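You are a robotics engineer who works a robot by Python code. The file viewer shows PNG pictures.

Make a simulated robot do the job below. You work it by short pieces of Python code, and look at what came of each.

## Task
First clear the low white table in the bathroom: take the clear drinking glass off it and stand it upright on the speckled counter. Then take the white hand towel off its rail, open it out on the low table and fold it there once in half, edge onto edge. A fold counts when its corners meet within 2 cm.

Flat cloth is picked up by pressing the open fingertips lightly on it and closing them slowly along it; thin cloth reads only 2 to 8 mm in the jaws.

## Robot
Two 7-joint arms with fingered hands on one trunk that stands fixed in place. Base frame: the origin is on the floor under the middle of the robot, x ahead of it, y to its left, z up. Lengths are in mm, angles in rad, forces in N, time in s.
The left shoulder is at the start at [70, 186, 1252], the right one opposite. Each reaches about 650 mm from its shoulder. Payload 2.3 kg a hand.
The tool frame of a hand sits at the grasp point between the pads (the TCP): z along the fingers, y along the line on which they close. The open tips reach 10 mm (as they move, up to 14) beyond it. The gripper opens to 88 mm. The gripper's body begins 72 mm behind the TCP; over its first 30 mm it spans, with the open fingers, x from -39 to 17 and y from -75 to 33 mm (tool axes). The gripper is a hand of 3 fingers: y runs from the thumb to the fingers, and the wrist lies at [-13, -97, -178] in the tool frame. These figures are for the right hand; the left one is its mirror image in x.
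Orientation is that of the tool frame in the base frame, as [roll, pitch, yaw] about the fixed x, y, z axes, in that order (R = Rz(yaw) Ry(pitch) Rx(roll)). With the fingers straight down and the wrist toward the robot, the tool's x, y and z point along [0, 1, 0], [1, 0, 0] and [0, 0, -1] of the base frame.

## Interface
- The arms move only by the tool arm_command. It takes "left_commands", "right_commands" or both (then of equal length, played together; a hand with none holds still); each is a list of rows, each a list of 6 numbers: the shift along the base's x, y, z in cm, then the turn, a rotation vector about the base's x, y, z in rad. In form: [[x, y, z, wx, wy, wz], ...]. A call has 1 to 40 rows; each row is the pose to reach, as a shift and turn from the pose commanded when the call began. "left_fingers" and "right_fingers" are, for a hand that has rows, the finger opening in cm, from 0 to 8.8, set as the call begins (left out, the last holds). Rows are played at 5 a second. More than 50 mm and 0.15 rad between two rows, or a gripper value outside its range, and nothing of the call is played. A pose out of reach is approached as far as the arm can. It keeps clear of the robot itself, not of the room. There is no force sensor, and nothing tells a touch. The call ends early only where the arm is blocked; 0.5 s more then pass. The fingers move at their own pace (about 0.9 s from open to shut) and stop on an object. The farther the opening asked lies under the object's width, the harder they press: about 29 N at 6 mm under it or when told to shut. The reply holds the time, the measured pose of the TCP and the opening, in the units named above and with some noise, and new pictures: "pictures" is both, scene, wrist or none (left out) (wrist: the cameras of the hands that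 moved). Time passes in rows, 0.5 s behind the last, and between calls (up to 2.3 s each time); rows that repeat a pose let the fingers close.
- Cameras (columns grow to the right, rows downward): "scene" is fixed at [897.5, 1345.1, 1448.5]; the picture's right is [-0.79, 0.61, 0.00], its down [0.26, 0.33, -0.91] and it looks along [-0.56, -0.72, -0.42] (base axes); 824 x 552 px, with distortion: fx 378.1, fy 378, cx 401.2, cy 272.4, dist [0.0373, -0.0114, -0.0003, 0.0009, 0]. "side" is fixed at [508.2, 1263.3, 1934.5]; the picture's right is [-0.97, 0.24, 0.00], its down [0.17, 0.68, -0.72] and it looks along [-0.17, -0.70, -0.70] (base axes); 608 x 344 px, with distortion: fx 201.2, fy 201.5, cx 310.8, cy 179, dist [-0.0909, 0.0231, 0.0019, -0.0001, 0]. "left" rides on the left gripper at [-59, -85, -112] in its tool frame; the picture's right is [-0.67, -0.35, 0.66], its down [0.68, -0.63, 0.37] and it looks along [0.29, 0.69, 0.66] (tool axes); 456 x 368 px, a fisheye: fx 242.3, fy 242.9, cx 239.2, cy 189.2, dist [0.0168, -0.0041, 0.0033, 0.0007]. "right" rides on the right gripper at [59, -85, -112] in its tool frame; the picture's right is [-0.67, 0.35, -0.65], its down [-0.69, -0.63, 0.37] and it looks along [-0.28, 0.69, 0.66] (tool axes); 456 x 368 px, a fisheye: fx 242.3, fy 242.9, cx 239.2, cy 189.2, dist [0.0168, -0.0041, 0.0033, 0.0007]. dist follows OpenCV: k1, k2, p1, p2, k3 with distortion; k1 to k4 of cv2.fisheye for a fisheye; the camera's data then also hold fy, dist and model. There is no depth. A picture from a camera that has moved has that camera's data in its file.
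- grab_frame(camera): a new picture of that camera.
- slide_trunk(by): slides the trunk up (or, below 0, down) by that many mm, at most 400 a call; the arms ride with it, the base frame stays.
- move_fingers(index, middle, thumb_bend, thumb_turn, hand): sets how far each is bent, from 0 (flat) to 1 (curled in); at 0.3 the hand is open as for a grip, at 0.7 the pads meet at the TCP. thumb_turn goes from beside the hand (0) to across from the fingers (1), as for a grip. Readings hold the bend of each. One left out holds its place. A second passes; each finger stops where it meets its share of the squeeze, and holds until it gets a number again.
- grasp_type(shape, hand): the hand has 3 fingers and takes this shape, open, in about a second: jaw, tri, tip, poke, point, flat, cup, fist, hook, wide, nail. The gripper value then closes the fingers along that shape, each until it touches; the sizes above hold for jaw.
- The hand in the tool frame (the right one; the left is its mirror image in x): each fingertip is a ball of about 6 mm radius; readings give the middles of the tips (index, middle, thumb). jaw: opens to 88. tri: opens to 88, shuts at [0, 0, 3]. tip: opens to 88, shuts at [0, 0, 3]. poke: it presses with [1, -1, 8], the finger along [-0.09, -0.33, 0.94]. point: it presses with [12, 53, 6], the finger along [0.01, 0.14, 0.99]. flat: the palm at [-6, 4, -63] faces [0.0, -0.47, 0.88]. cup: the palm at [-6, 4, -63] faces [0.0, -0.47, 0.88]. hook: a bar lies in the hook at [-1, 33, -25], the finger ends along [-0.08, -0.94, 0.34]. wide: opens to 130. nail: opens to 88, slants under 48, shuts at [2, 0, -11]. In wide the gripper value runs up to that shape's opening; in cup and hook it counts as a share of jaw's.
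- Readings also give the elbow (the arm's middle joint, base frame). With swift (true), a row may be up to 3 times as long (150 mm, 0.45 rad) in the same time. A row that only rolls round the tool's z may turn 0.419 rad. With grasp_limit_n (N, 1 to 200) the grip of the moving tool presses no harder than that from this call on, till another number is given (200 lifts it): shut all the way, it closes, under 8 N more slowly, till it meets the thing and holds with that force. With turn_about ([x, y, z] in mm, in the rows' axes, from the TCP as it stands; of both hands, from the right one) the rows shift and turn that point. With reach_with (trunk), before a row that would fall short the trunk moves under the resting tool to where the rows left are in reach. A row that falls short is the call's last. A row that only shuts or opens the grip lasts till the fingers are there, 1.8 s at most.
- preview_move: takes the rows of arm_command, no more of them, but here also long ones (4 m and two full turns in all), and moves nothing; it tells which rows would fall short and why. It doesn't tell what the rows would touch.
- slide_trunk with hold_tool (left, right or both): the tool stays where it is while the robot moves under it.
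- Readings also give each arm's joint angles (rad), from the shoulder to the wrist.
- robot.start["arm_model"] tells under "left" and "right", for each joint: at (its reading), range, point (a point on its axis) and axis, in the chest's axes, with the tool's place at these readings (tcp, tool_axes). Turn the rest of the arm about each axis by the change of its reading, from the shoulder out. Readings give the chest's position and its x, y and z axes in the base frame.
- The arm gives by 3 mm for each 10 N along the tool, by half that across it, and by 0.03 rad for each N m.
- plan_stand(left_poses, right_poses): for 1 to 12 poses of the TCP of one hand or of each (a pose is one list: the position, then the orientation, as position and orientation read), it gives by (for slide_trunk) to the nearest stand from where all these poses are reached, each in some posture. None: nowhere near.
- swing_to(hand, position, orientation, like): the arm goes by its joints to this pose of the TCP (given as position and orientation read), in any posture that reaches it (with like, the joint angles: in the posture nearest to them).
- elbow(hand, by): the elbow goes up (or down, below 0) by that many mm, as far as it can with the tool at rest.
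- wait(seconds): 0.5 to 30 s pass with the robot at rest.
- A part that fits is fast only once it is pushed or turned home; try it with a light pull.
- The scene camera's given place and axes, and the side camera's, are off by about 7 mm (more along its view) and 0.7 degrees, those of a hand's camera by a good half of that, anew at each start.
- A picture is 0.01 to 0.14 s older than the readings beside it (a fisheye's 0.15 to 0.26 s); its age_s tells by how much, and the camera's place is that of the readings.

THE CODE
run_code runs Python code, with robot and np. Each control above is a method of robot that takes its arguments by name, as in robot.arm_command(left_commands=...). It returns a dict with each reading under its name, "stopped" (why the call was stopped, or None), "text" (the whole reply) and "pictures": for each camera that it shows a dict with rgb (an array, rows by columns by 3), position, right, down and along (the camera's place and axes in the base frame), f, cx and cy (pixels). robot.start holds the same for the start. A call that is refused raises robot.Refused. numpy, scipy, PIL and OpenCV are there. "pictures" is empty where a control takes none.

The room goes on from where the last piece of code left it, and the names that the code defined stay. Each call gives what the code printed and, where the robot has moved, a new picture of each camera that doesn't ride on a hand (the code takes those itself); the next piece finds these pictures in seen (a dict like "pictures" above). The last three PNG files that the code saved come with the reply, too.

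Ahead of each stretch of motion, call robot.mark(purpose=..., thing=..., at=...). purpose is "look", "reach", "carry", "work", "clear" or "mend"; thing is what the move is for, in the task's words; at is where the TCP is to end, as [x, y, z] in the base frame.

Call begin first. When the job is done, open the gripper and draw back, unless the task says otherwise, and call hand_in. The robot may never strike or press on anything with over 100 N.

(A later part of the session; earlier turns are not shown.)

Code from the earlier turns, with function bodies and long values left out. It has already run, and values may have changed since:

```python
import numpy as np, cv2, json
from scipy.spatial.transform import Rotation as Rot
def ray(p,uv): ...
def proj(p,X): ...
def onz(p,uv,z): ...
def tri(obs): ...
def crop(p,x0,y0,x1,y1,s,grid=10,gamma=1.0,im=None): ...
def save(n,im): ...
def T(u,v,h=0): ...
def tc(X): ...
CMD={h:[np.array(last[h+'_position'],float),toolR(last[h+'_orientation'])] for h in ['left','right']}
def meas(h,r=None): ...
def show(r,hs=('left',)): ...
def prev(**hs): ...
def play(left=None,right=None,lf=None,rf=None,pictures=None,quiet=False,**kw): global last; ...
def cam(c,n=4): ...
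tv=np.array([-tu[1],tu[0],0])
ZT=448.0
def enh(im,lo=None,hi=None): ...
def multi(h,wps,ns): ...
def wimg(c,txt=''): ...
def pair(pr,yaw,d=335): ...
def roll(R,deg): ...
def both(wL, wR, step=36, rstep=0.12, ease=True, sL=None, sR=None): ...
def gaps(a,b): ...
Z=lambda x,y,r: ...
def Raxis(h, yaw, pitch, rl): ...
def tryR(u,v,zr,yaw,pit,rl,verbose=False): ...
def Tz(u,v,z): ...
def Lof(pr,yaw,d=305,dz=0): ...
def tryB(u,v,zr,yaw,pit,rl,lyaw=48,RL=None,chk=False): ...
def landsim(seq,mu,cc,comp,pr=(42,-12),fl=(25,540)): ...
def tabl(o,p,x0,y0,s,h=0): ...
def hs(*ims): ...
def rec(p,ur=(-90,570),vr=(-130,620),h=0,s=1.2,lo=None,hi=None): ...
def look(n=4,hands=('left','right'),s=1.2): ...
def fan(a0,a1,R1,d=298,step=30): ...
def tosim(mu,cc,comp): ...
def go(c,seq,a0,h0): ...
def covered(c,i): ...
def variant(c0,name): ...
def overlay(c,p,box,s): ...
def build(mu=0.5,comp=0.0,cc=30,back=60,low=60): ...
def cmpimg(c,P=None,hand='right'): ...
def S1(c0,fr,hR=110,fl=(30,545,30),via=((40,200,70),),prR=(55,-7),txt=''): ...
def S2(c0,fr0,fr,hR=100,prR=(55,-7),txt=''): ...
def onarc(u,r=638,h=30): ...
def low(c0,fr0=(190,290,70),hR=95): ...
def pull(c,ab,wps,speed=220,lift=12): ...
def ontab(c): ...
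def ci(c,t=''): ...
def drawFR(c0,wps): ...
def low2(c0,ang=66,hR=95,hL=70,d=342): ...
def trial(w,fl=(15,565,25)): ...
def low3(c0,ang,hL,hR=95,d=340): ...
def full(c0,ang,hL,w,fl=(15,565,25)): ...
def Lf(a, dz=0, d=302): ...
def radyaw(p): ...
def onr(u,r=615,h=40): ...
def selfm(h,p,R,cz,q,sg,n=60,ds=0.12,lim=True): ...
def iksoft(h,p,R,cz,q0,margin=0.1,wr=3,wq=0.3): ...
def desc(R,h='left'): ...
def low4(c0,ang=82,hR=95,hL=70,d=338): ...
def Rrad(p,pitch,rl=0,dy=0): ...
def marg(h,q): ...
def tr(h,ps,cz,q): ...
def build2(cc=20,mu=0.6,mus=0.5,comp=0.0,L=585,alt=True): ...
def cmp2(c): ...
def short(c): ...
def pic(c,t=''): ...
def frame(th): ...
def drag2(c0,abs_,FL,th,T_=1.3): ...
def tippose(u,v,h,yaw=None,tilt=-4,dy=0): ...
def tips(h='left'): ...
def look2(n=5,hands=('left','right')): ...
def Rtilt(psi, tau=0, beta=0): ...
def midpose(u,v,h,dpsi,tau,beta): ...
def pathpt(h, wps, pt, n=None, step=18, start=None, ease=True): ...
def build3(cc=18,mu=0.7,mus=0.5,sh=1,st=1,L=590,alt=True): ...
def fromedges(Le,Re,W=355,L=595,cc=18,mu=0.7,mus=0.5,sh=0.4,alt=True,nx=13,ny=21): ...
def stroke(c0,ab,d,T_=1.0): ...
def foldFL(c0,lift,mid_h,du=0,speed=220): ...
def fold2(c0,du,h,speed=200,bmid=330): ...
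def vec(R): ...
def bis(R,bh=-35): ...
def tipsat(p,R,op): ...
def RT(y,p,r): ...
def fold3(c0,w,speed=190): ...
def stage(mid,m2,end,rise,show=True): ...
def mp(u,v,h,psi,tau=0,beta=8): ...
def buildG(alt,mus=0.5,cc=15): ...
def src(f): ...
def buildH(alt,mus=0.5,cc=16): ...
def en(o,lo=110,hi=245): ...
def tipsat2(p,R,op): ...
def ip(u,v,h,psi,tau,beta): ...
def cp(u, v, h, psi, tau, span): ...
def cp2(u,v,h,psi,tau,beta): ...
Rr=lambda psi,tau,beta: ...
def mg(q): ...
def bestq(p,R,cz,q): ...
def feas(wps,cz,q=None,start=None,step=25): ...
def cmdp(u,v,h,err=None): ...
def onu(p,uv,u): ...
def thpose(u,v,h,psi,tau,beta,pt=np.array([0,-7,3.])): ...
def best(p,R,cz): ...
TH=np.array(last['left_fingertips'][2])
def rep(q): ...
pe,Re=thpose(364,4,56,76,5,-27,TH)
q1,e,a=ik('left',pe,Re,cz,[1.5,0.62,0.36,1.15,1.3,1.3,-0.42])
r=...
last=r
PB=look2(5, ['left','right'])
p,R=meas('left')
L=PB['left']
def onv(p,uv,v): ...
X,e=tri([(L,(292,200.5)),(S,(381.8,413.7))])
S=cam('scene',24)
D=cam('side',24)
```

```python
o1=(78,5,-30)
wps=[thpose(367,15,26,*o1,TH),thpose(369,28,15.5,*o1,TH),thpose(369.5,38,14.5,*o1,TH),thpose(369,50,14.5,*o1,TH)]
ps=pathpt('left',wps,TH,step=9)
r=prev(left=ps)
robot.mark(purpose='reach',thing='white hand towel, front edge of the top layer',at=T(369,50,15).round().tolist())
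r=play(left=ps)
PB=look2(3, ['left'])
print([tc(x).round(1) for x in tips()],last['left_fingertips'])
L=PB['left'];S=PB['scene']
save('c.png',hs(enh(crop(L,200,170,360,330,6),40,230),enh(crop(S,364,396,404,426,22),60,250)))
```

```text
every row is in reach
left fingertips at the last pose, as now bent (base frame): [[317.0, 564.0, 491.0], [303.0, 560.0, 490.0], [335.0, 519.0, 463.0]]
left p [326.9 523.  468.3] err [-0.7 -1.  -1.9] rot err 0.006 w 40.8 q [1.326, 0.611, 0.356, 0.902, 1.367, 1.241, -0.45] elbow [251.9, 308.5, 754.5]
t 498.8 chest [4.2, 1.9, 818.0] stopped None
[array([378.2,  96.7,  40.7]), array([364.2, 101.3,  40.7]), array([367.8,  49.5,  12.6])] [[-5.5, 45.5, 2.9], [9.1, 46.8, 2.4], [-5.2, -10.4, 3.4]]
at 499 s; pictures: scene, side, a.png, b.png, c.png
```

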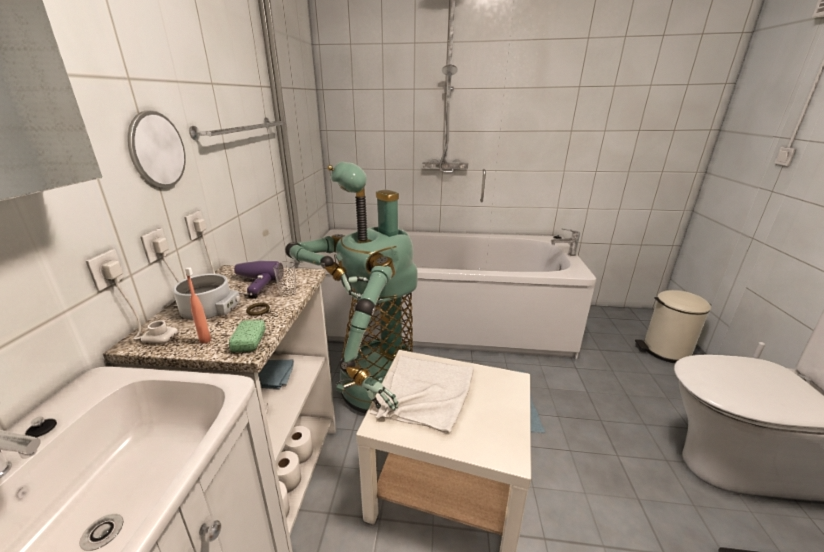

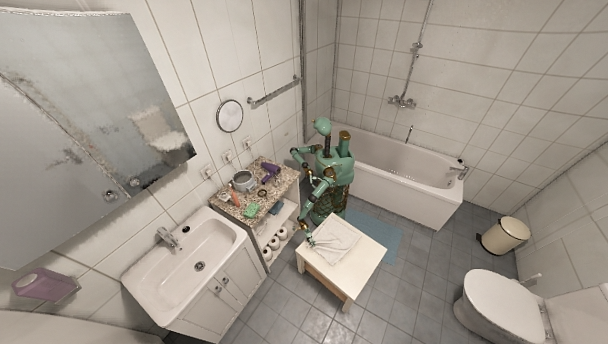

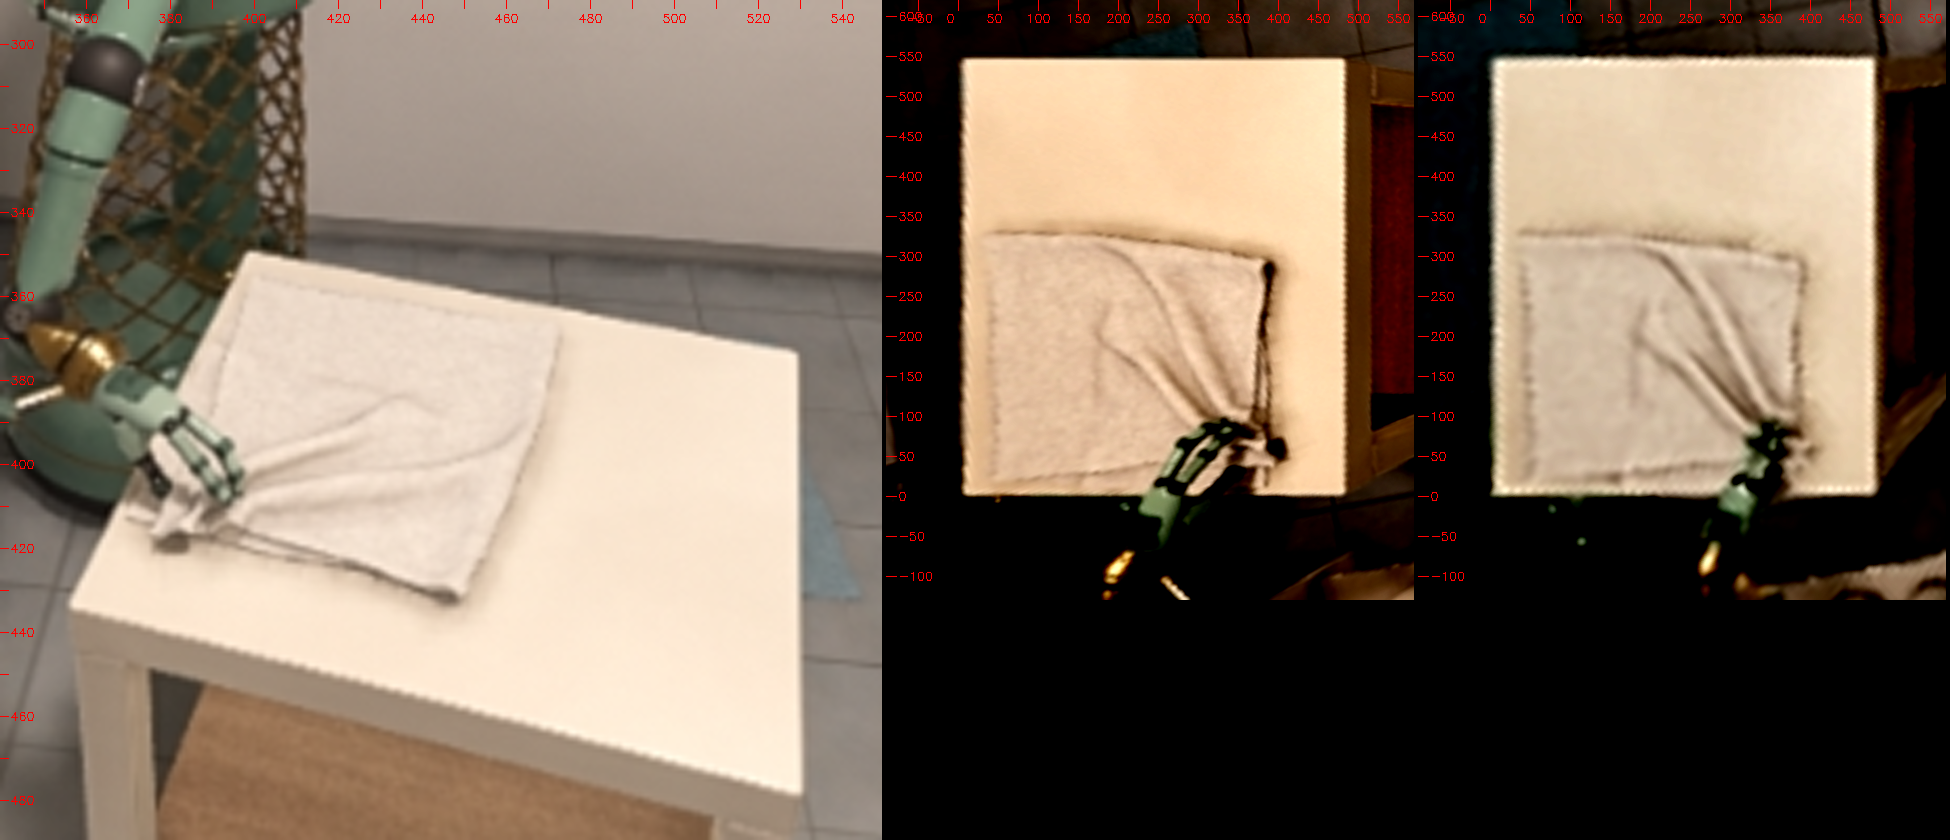

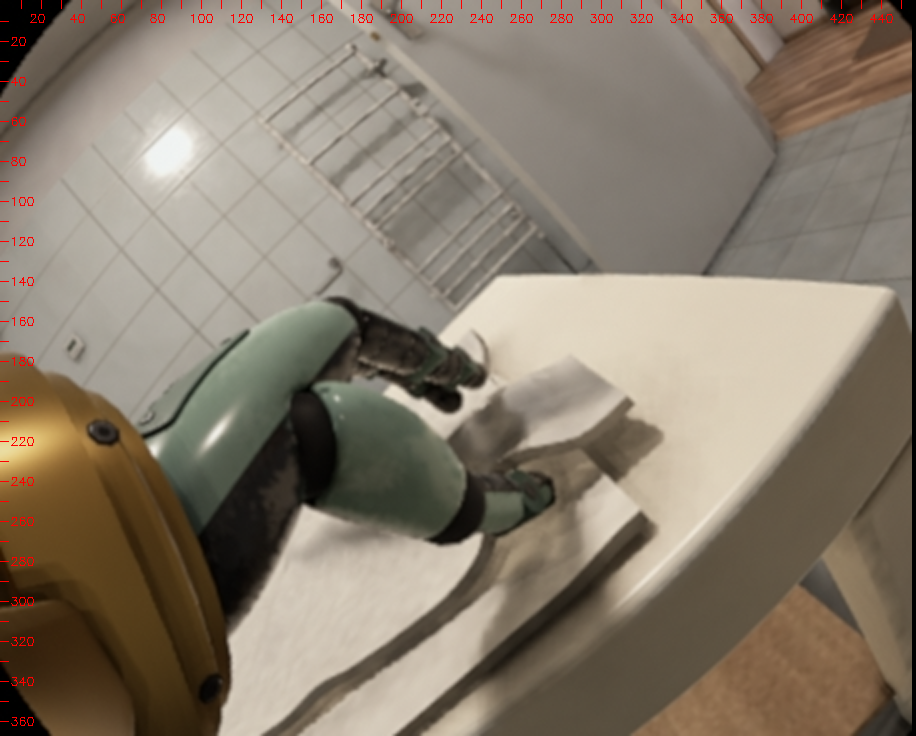

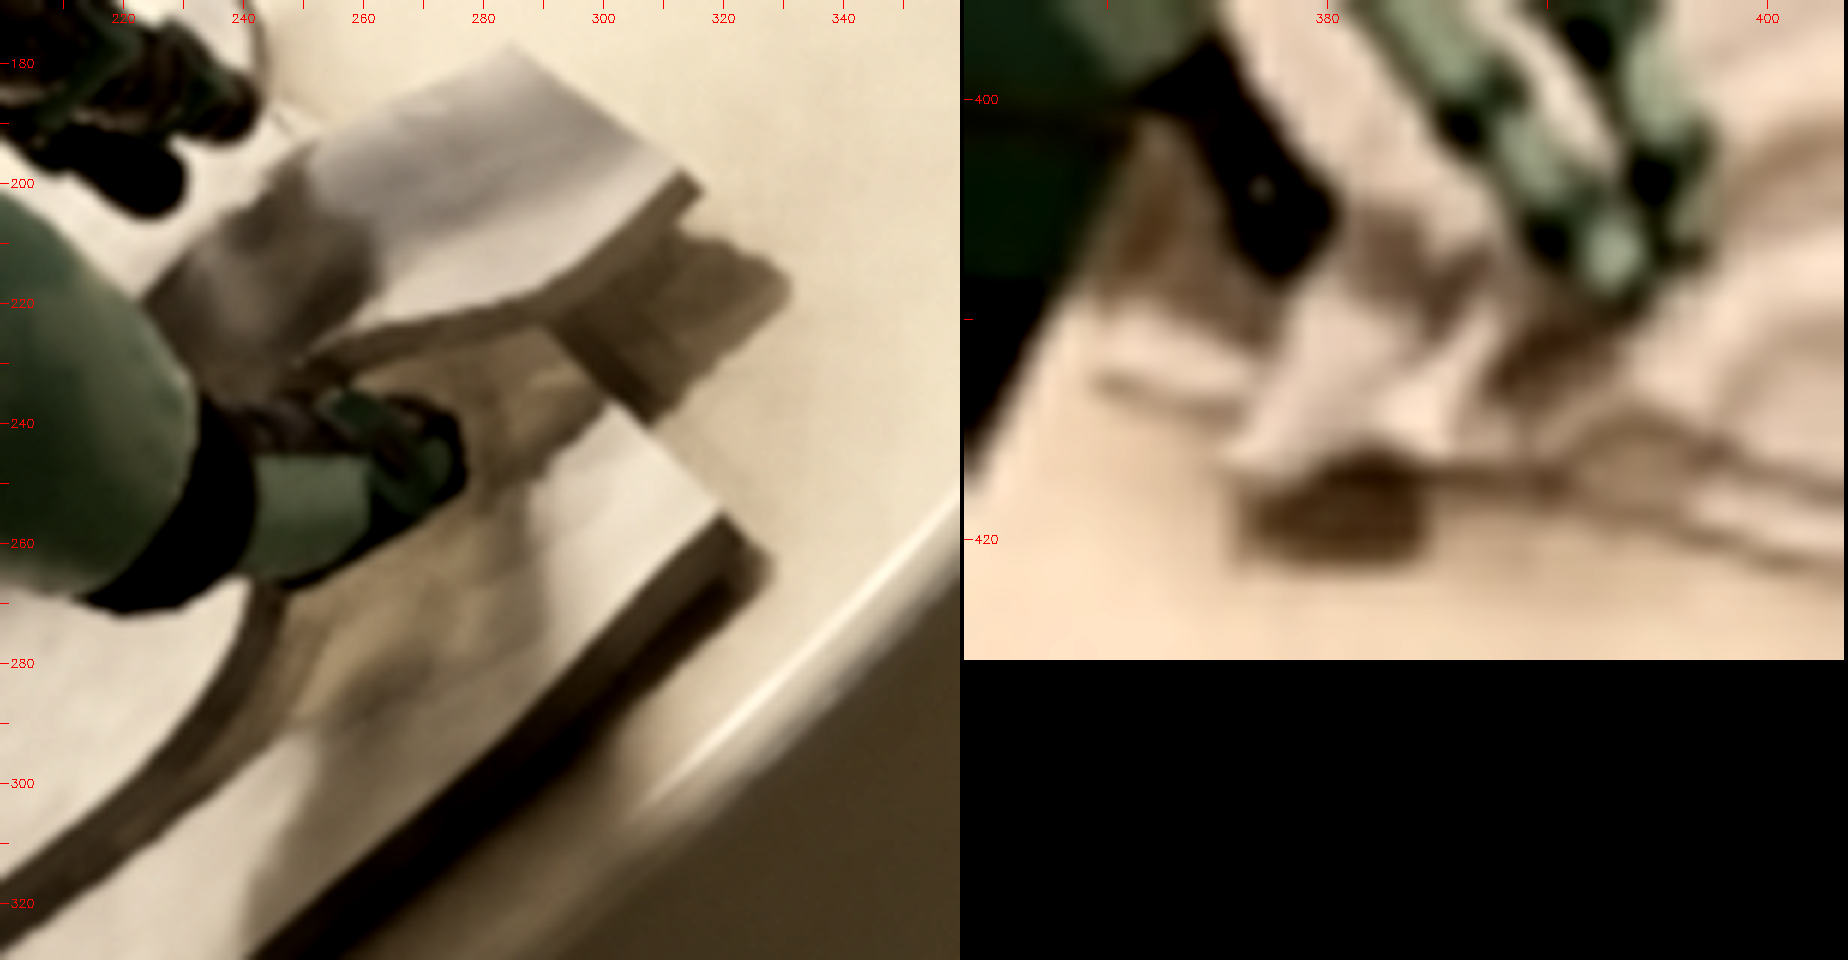

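```python
L=cam('left',10);S=cam('scene',12);Rc=cam('right',8)
for nm,a,b in [('tip',(313,198.5),(375.6,416.3)),('crest',(284,177),(382.8,413)),('edge',(290,218),(377,411.5))]:
    X,e=tri([(L,a),(S,b)]);print(nm,tc(X).round(1),e)
for nm,uv,h in [('NR',(320,255),6),('near',(236,280),12),('near',(200,315),12),('near',(160,340),12)]:
    print(nm,h,tc(onz(L,uv,ZT+h)).round(1))
for v in (45,50,55): print(v,onv(L,(252,228),v).round(1),onv(L,(270,222),v).round(1))
print(proj(L,tips()).round(1))
o=enh(crop(L,215,200,300,290,10),25,170)
save('c.png',hs(o,enh(crop(Rc,215,25,295,115,10),40,240)))
```

```text
tip [407.   44.4  18.7] [array([ 1.1, -0.1]), array([ 0.1, -0.2])]
crest [403.9  68.1  34.2] [array([-3.2,  0.2]), array([-0.3,  0.6])]
edge [388.9  42.6  22. ] [array([ 0.3, -0. ]), array([ 0., -0.])]
NR 6 [386.   20.2   6. ]
near 12 [337.2  51.8  12. ]
near 12 [302.3  48.3  12. ]
near 12 [255.3  56.8  12. ]
45 [369.7  45.   33.4] [379.2  45.   28.2]
50 [369.1  50.   31.2] [379.   50.   25.8]
55 [368.5  55.   29.1] [378.8  55.   23.4]
[[238.9 189.5]
 [225.3 201.1]
 [271.1 248.5]]
at 499 s; pictures: c.png
```

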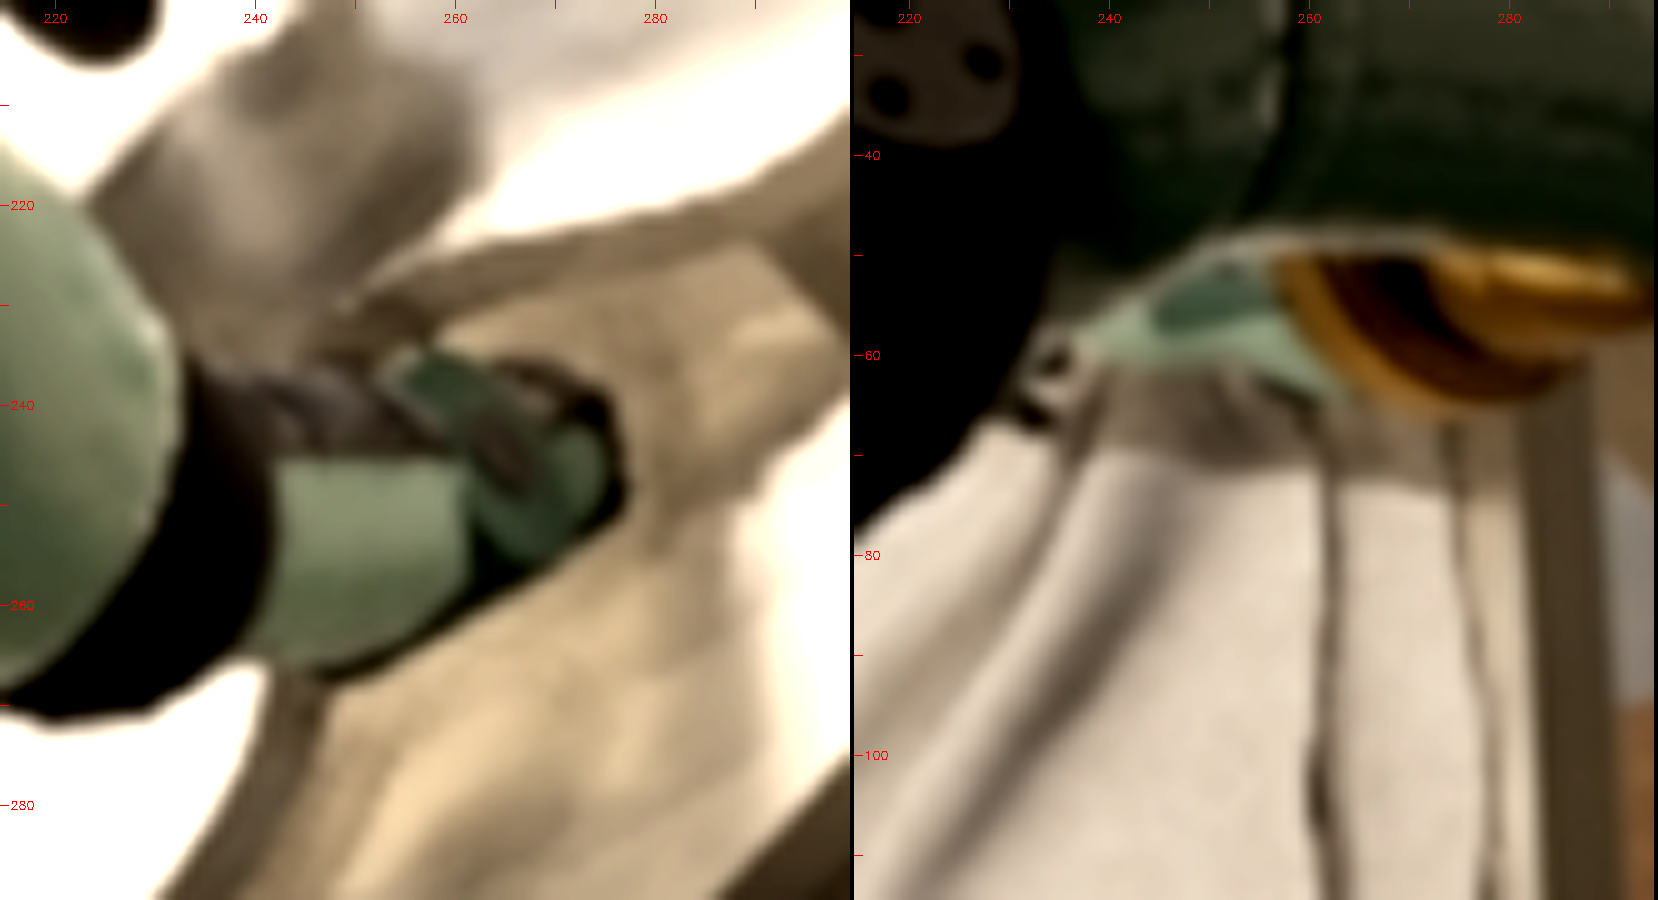

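```python
o2=(80,3,-32)
ps=pathpt('left',[thpose(352,54,15,*o1,TH),thpose(332,57,15,*o2,TH)],TH,step=8)
r=prev(left=ps)
robot.mark(purpose='reach',thing='white hand towel, middle of the front edge of the top layer',at=T(332,57,15).round().tolist())
r=play(left=ps)
PB=look2(4, ['left'])
print([tc(x).round(1) for x in tips()],last['left_fingertips'])
L=PB['left'];S=PB['scene']
save('c.png',hs(enh(crop(L,200,150,380,330,5.3),40,230),enh(crop(S,364,392,404,426,22),60,250)))
```

```text
every row is in reach
left fingertips at the last pose, as now bent (base frame): [[281.0, 547.0, 493.0], [268.0, 542.0, 493.0], [301.0, 504.0, 463.0]]
left p [291.7 507.8 471.1] err [-1.6 -0.3 -0.1] rot err 0.005 w 40.9 q [1.391, 0.637, 0.319, 1.122, 1.356, 1.33, -0.307] elbow [252.1, 319.7, 761.0]
t 500.9 chest [4.1, 1.8, 818.0] stopped None
[array([339.1, 104.1,  44.8]), array([324.9, 107.9,  45.3]), array([330.3,  58.4,  16.4])] [[-5.5, 45.5, 2.9], [9.1, 46.8, 2.4], [-4.9, -9.0, 2.6]]
at 501 s; pictures: scene, side, a.png, b.png, c.png
```

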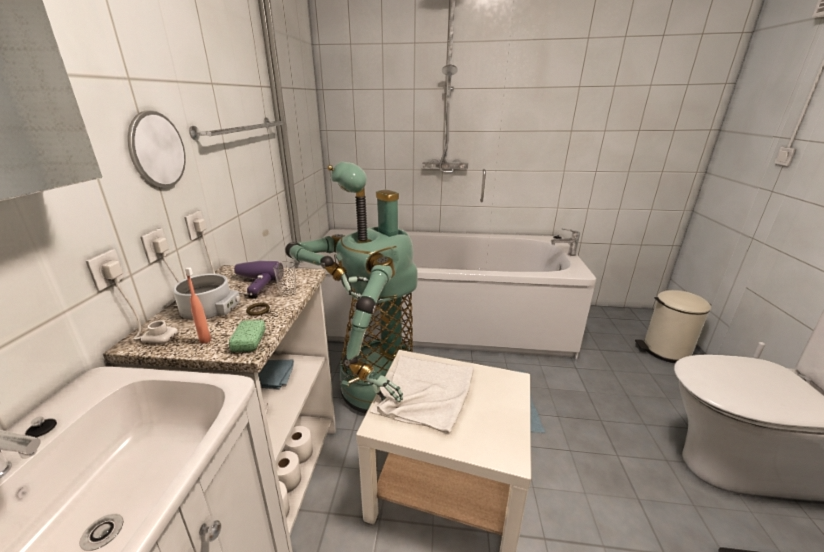

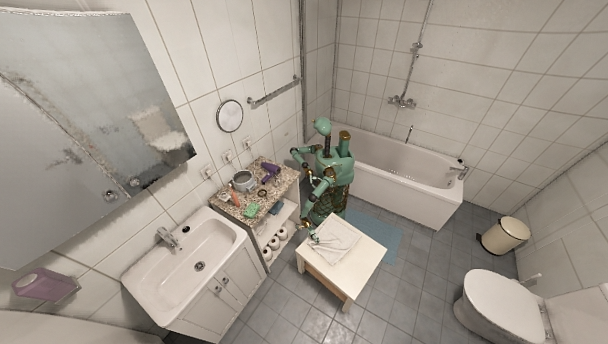

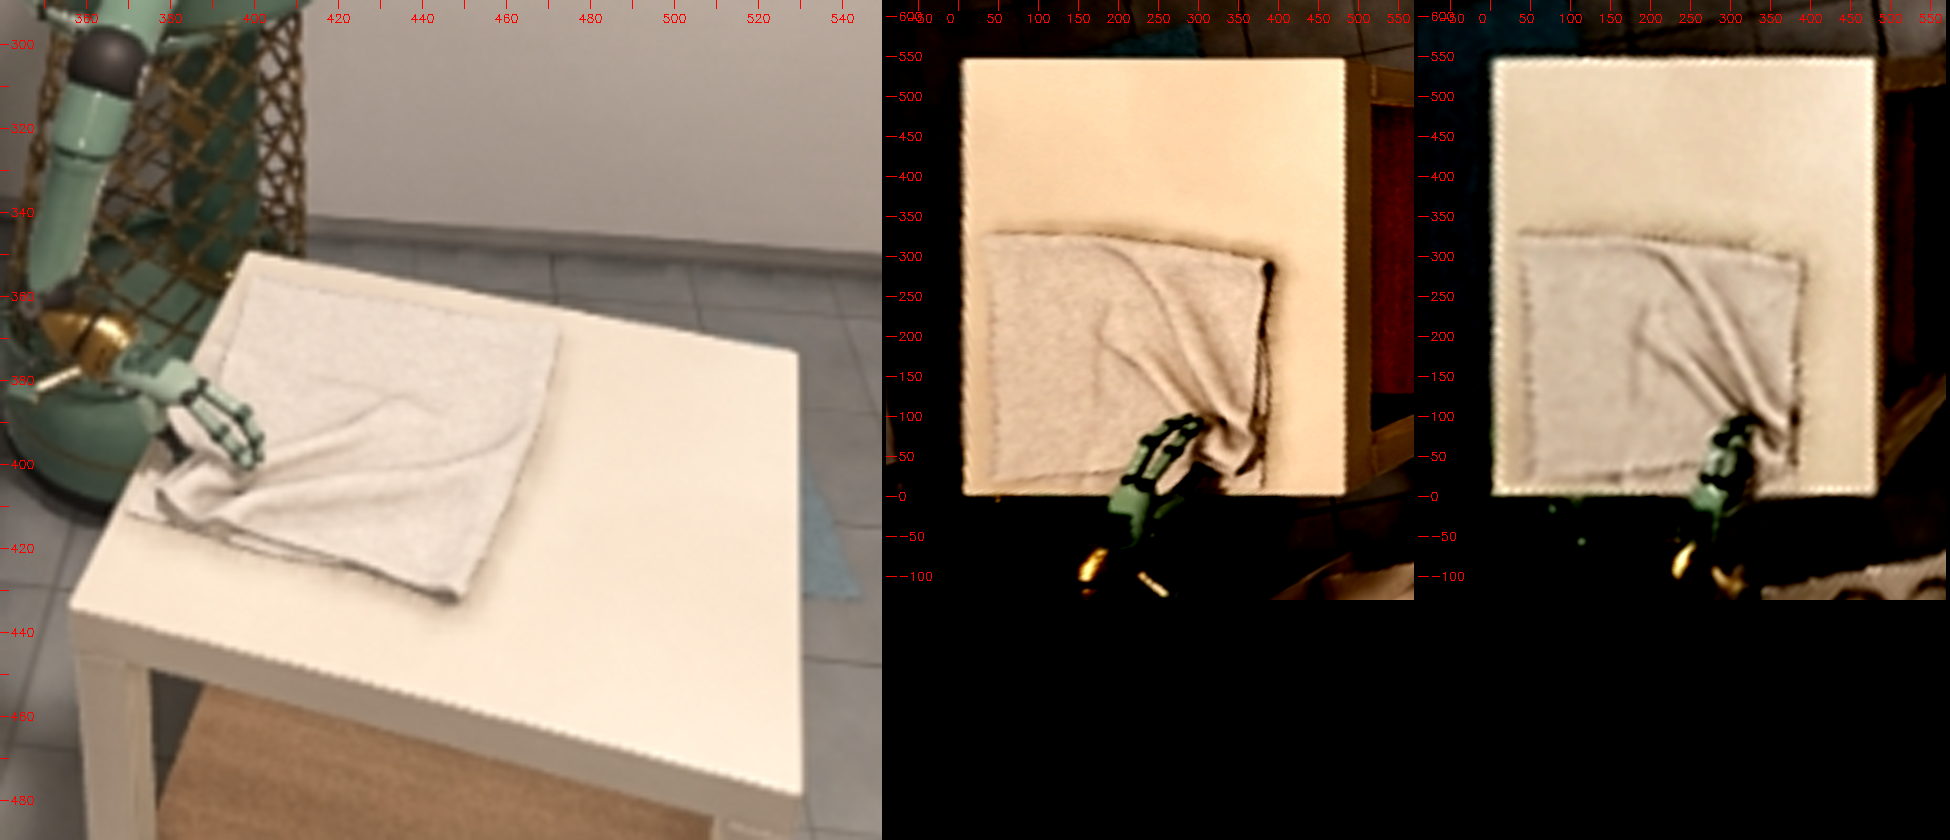

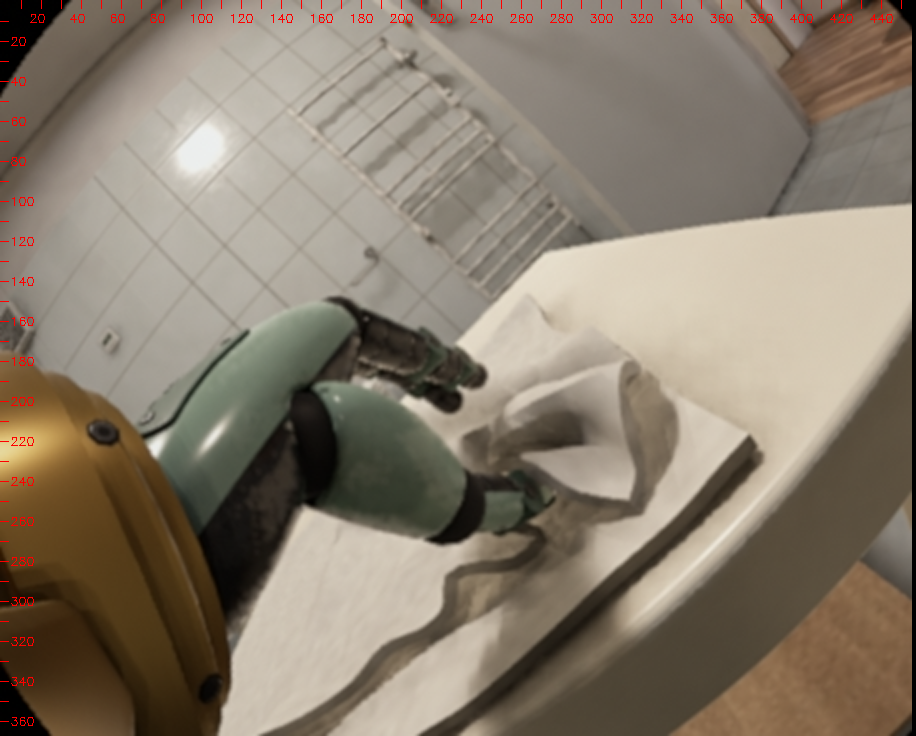

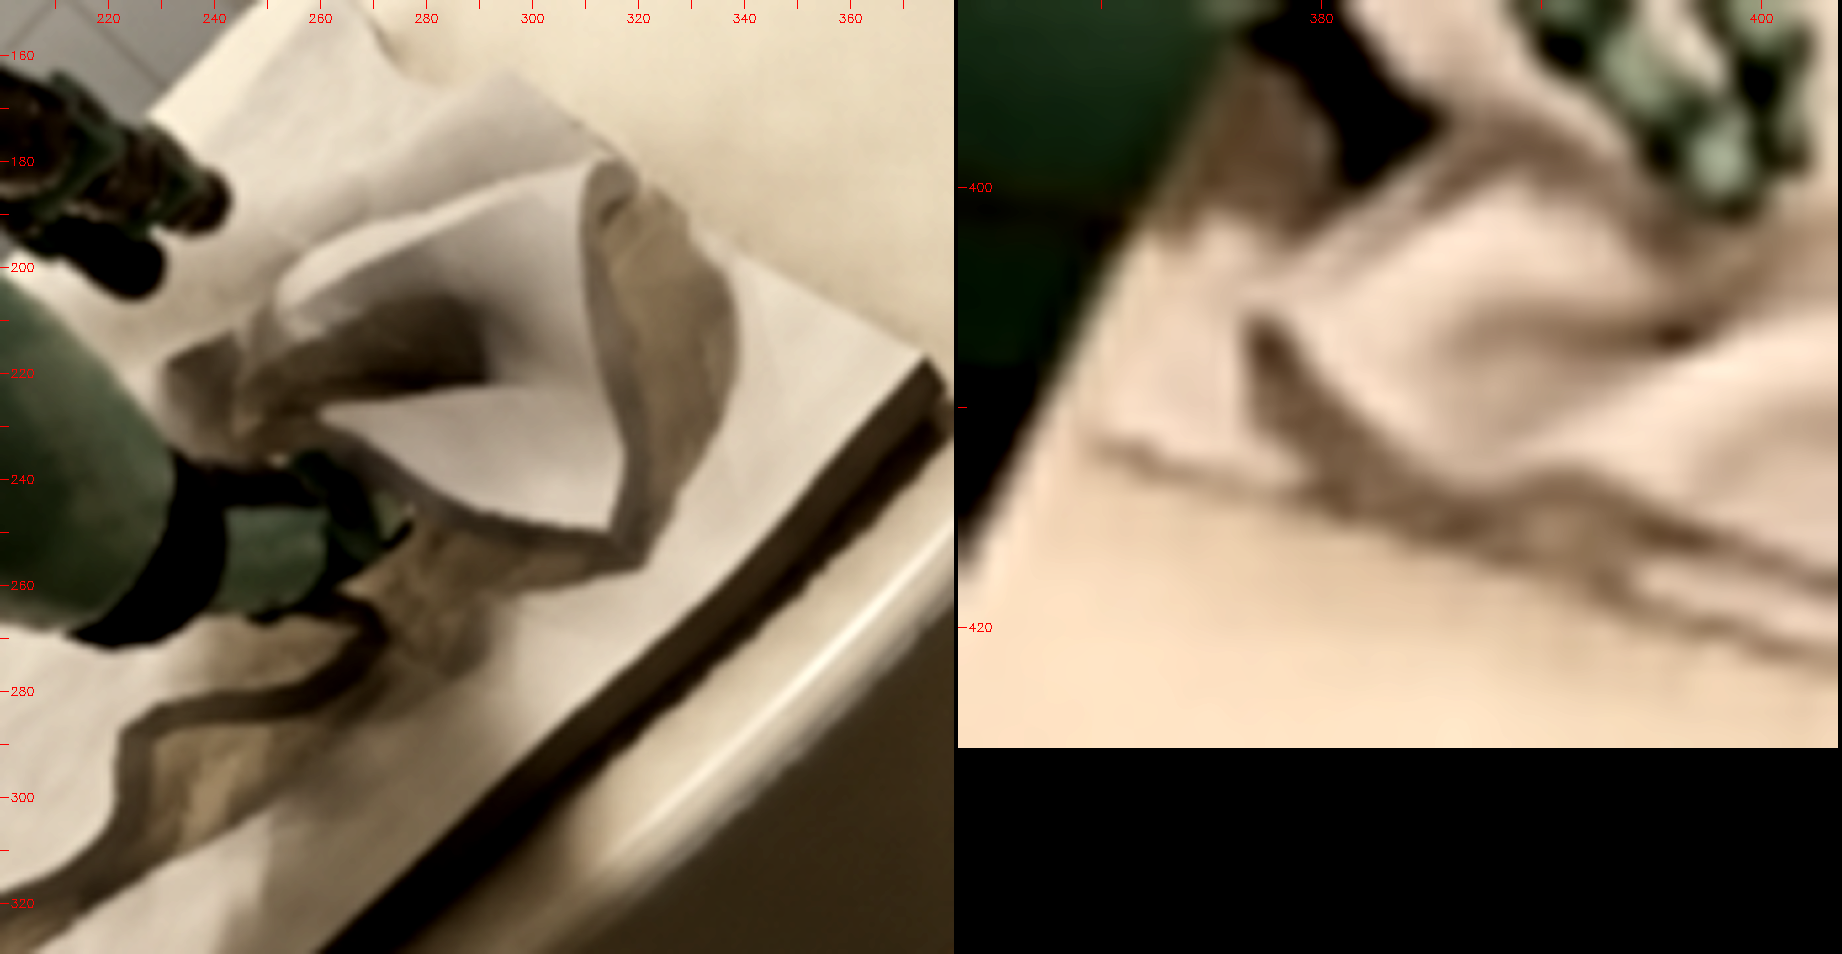

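```python
ps=pathpt('left',[thpose(332,40,20,*o2,TH),thpose(326,20,25,*o2,TH),thpose(303,12,24,*o2,TH)],TH,step=9)
r=prev(left=ps)
robot.mark(purpose='mend',thing='white hand towel, middle of the front edge of the top layer',at=T(303,12,24).round().tolist())
L0=L
r=play(left=ps)
PB=look2(5, ['left'])
print([tc(x).round(1) for x in tips()],last['left_fingertips'])
L=PB['left'];S=PB['scene']
save('c.png',hs(enh(crop(L,190,130,390,330,4.8),40,230),enh(crop(S,364,382,408,426,20),60,250)))
```

```text
every row is in reach
left fingertips at the last pose, as now bent (base frame): [[283.0, 494.0, 502.0], [270.0, 489.0, 502.0], [302.0, 451.0, 473.0]]
left p [294.5 454.6 480.1] err [-0.6 -0.  -0.1] rot err 0.005 w 40.7 q [1.473, 0.562, 0.346, 1.321, 1.395, 1.457, -0.169] elbow [268.0, 301.0, 777.3]
t 503.1 chest [4.2, 1.5, 818.0] stopped None
[array([311.1,  58.8,  53.8]), array([296.9,  62.6,  54.3]), array([302.3,  13.1,  25.4])] [[-5.5, 45.5, 2.9], [9.1, 46.8, 2.4], [-4.9, -9.0, 2.6]]
at 503 s; pictures: scene, side, a.png, b.png, c.png
```

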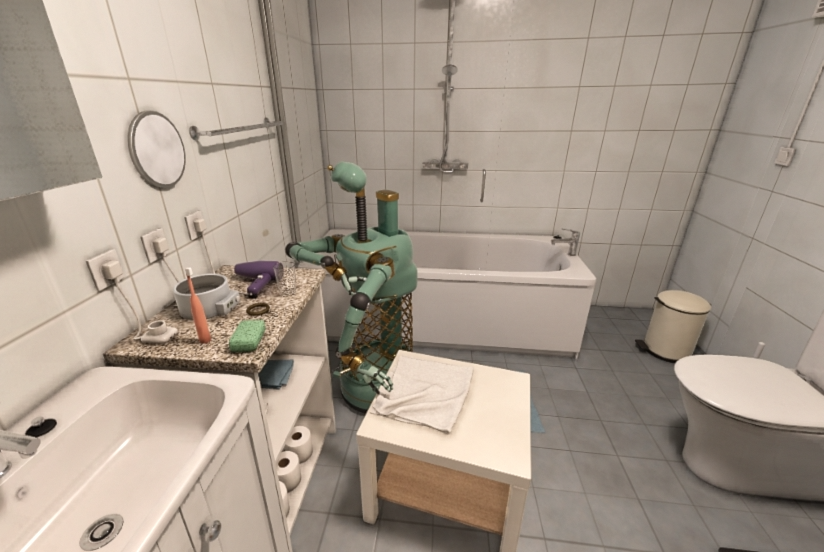

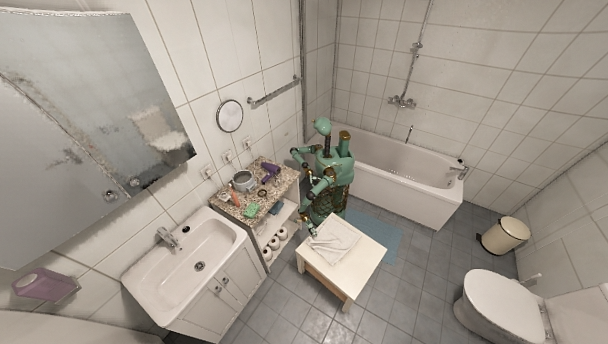

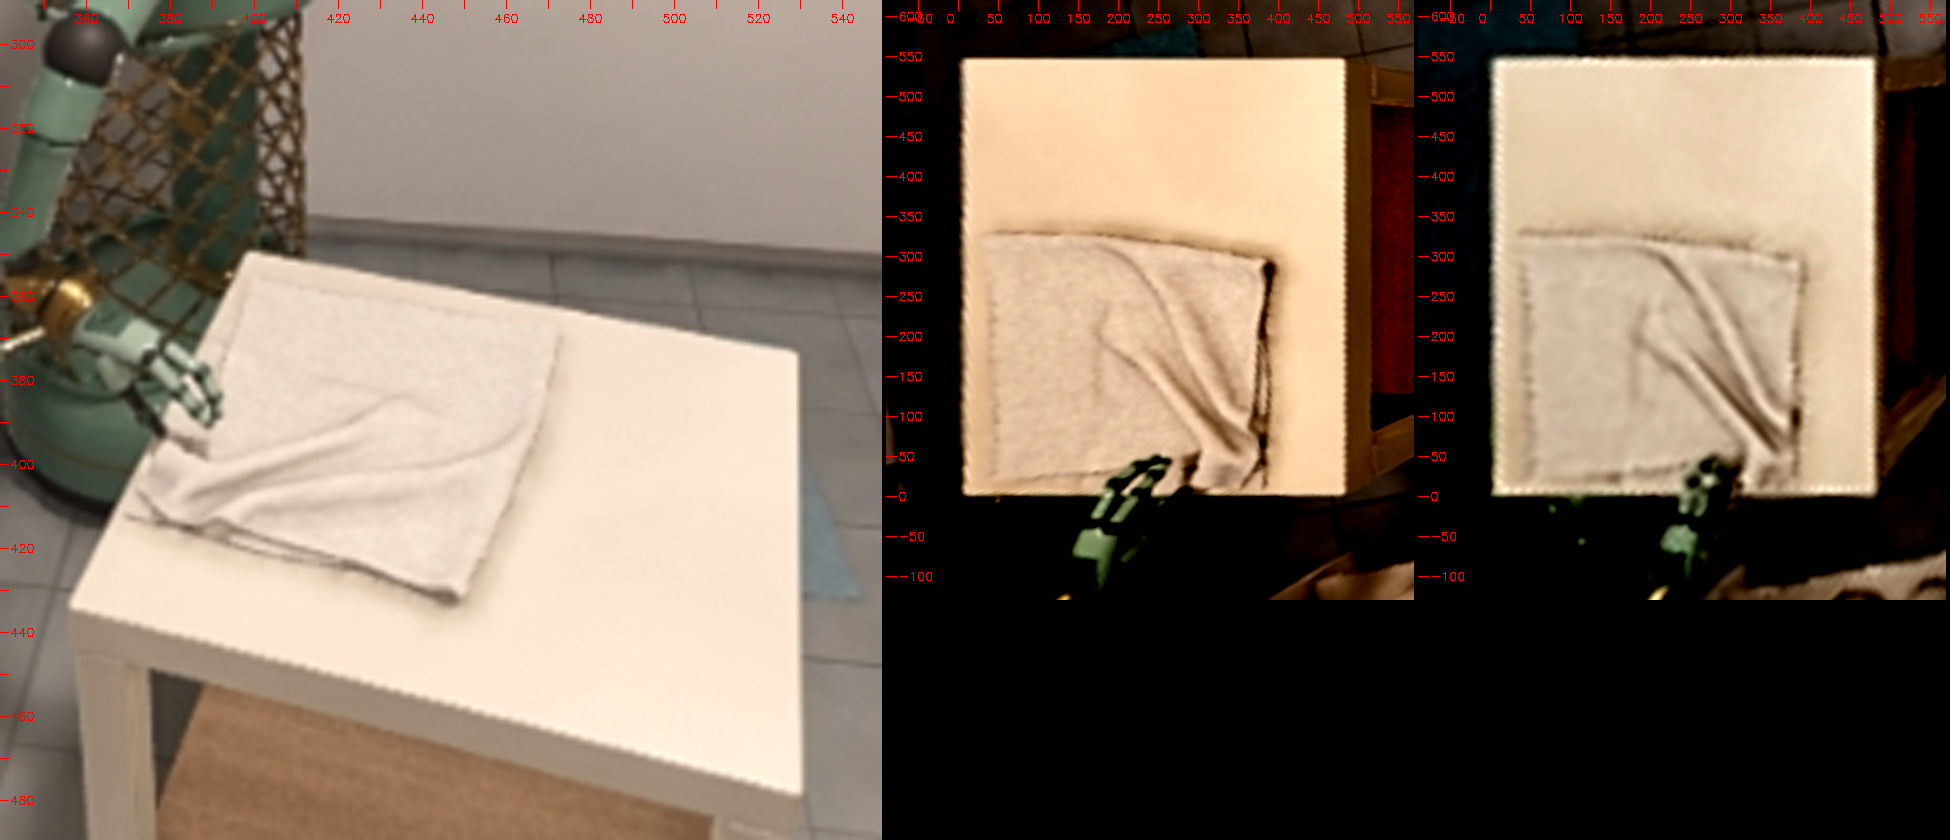

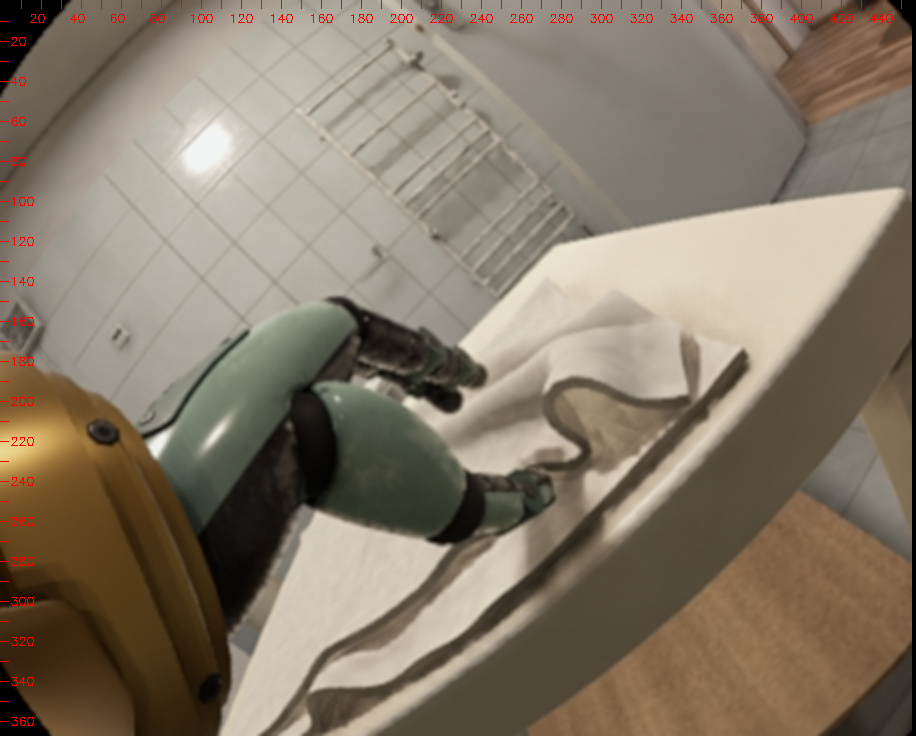

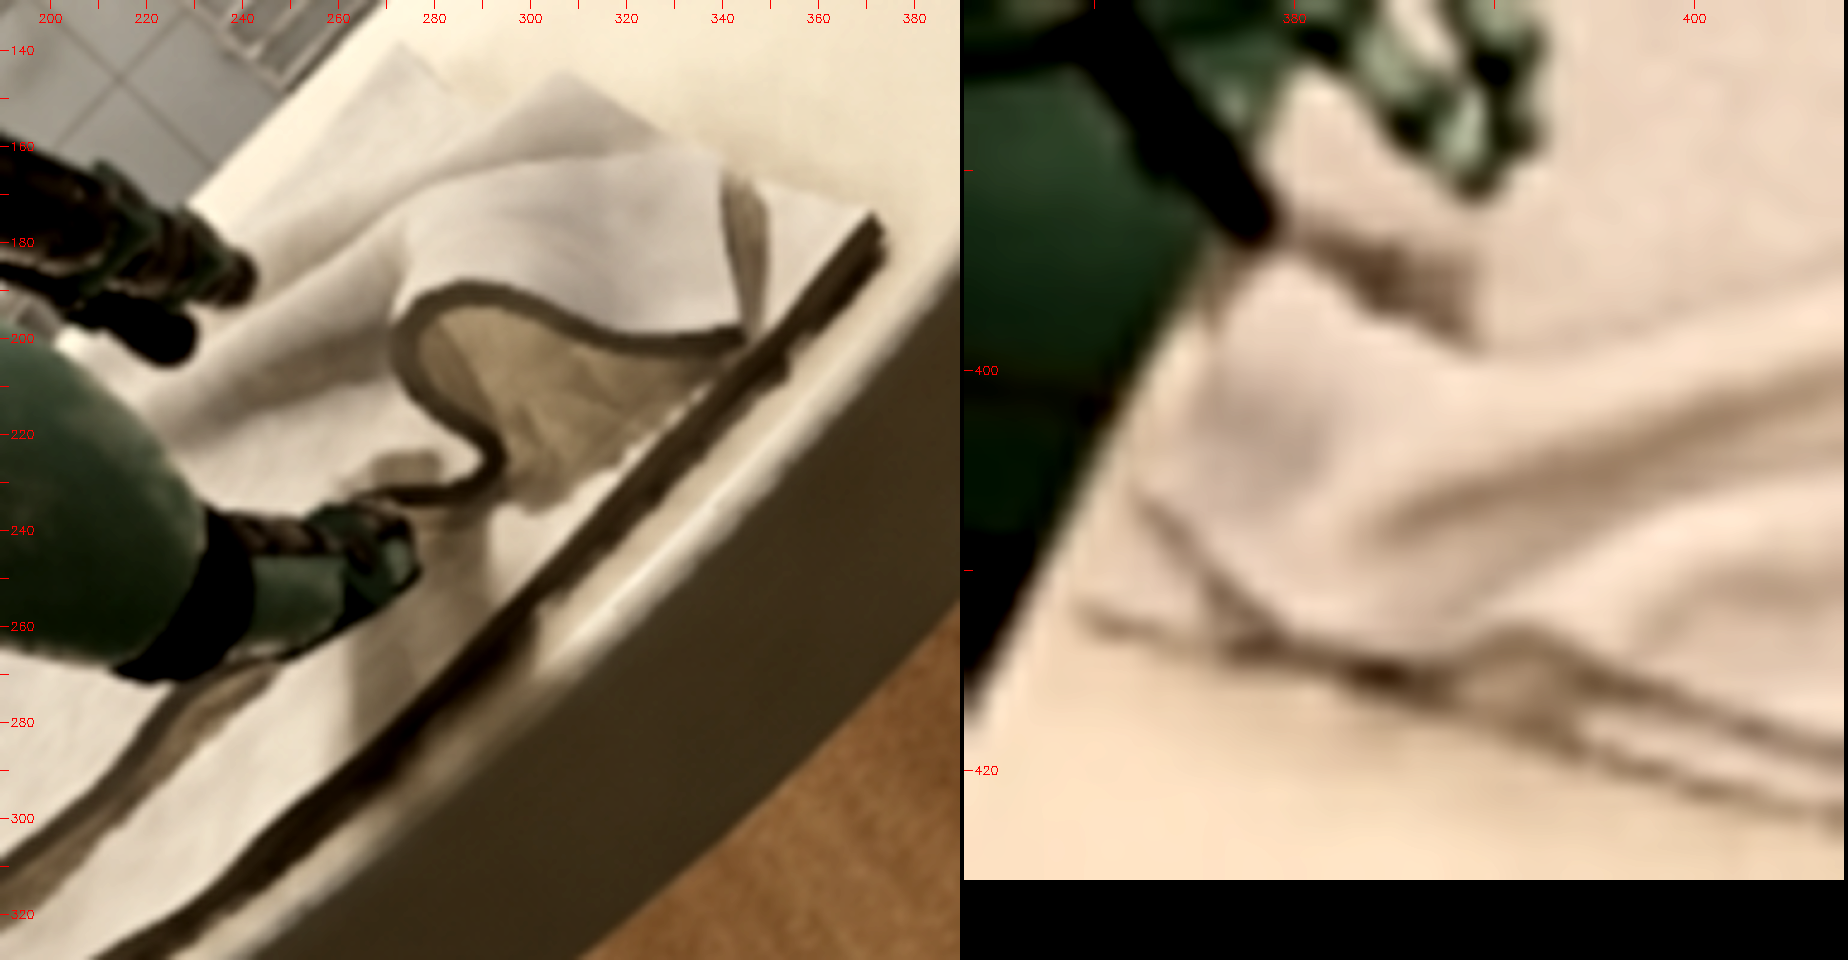

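```python
L=cam('left',10);S=cam('scene',12);D=cam('side',12);Rc=cam('right',8)
for nm,a,b in [('tip',(343,198),(371.8,405.5)),('crest',(282,189),(376.5,397.5)),('ridge2',(307,144),(391,412.5)),('re',(339,163),(380,413.3))]:
    X,e=tri([(L,a),(S,b)]);print(nm,tc(X).round(1),e)
for nm,uv,h in [('NR',(371,174),6),('foot',(292,226),11),('near',(270,232),15),('near',(226,272),14),('near',(200,302),12),('near',(180,313),12),('near',(160,326),15),('near',(140,354),12),('tbl',(300,272),0),('tblc',(451,93),0),('low',(300,250),6),('low',(250,300),6)]:
    print(nm,h,tc(onz(L,uv,ZT+h)).round(1))
save('a.png',hs(enh(rec(D,ur=(200,440),vr=(-20,200),h=10,s=4),130,240),enh(rec(S,ur=(200,440),vr=(-20,200),h=10,s=4),130,250)))
save('c.png',hs(enh(crop(Rc,225,40,305,190,6),40,240),enh(crop(L,120,200,300,368,5.3),40,230)))
```

```text
tip [356.1  11.5  11.4] [array([ 2.6, -0.2]), array([ 0.3, -0.4])]
crest [335.7  24.1  37.9] [array([ 8.3, -0.4]), array([ 0.7, -1.4])]
ridge2 [382.3  92.8  28.2] [array([ 2.6, -0.2]), array([ 0.4, -0.6])]
re [381.2  51.8  10.9] [array([ 2.4, -0.2]), array([ 0.4, -0.5])]
NR 6 [381.5  16.    6. ]
foot 11 [318.8  38.3  11. ]
near 15 [303.3  49.2  15. ]
near 14 [253.4  53.9  14. ]
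near 12 [218.3  48.2  12. ]
near 12 [188.3  58.1  12. ]
near 15 [159.1  58.5  15. ]
near 12 [121.9  43.2  12. ]
tbl 0 [303.1   6.    0. ]
tblc 0 [478.    4.3   0. ]
low 6 [312.3  15.6   6. ]
low 6 [265.3  11.2   6. ]
at 503 s; pictures: a.png, c.png
```

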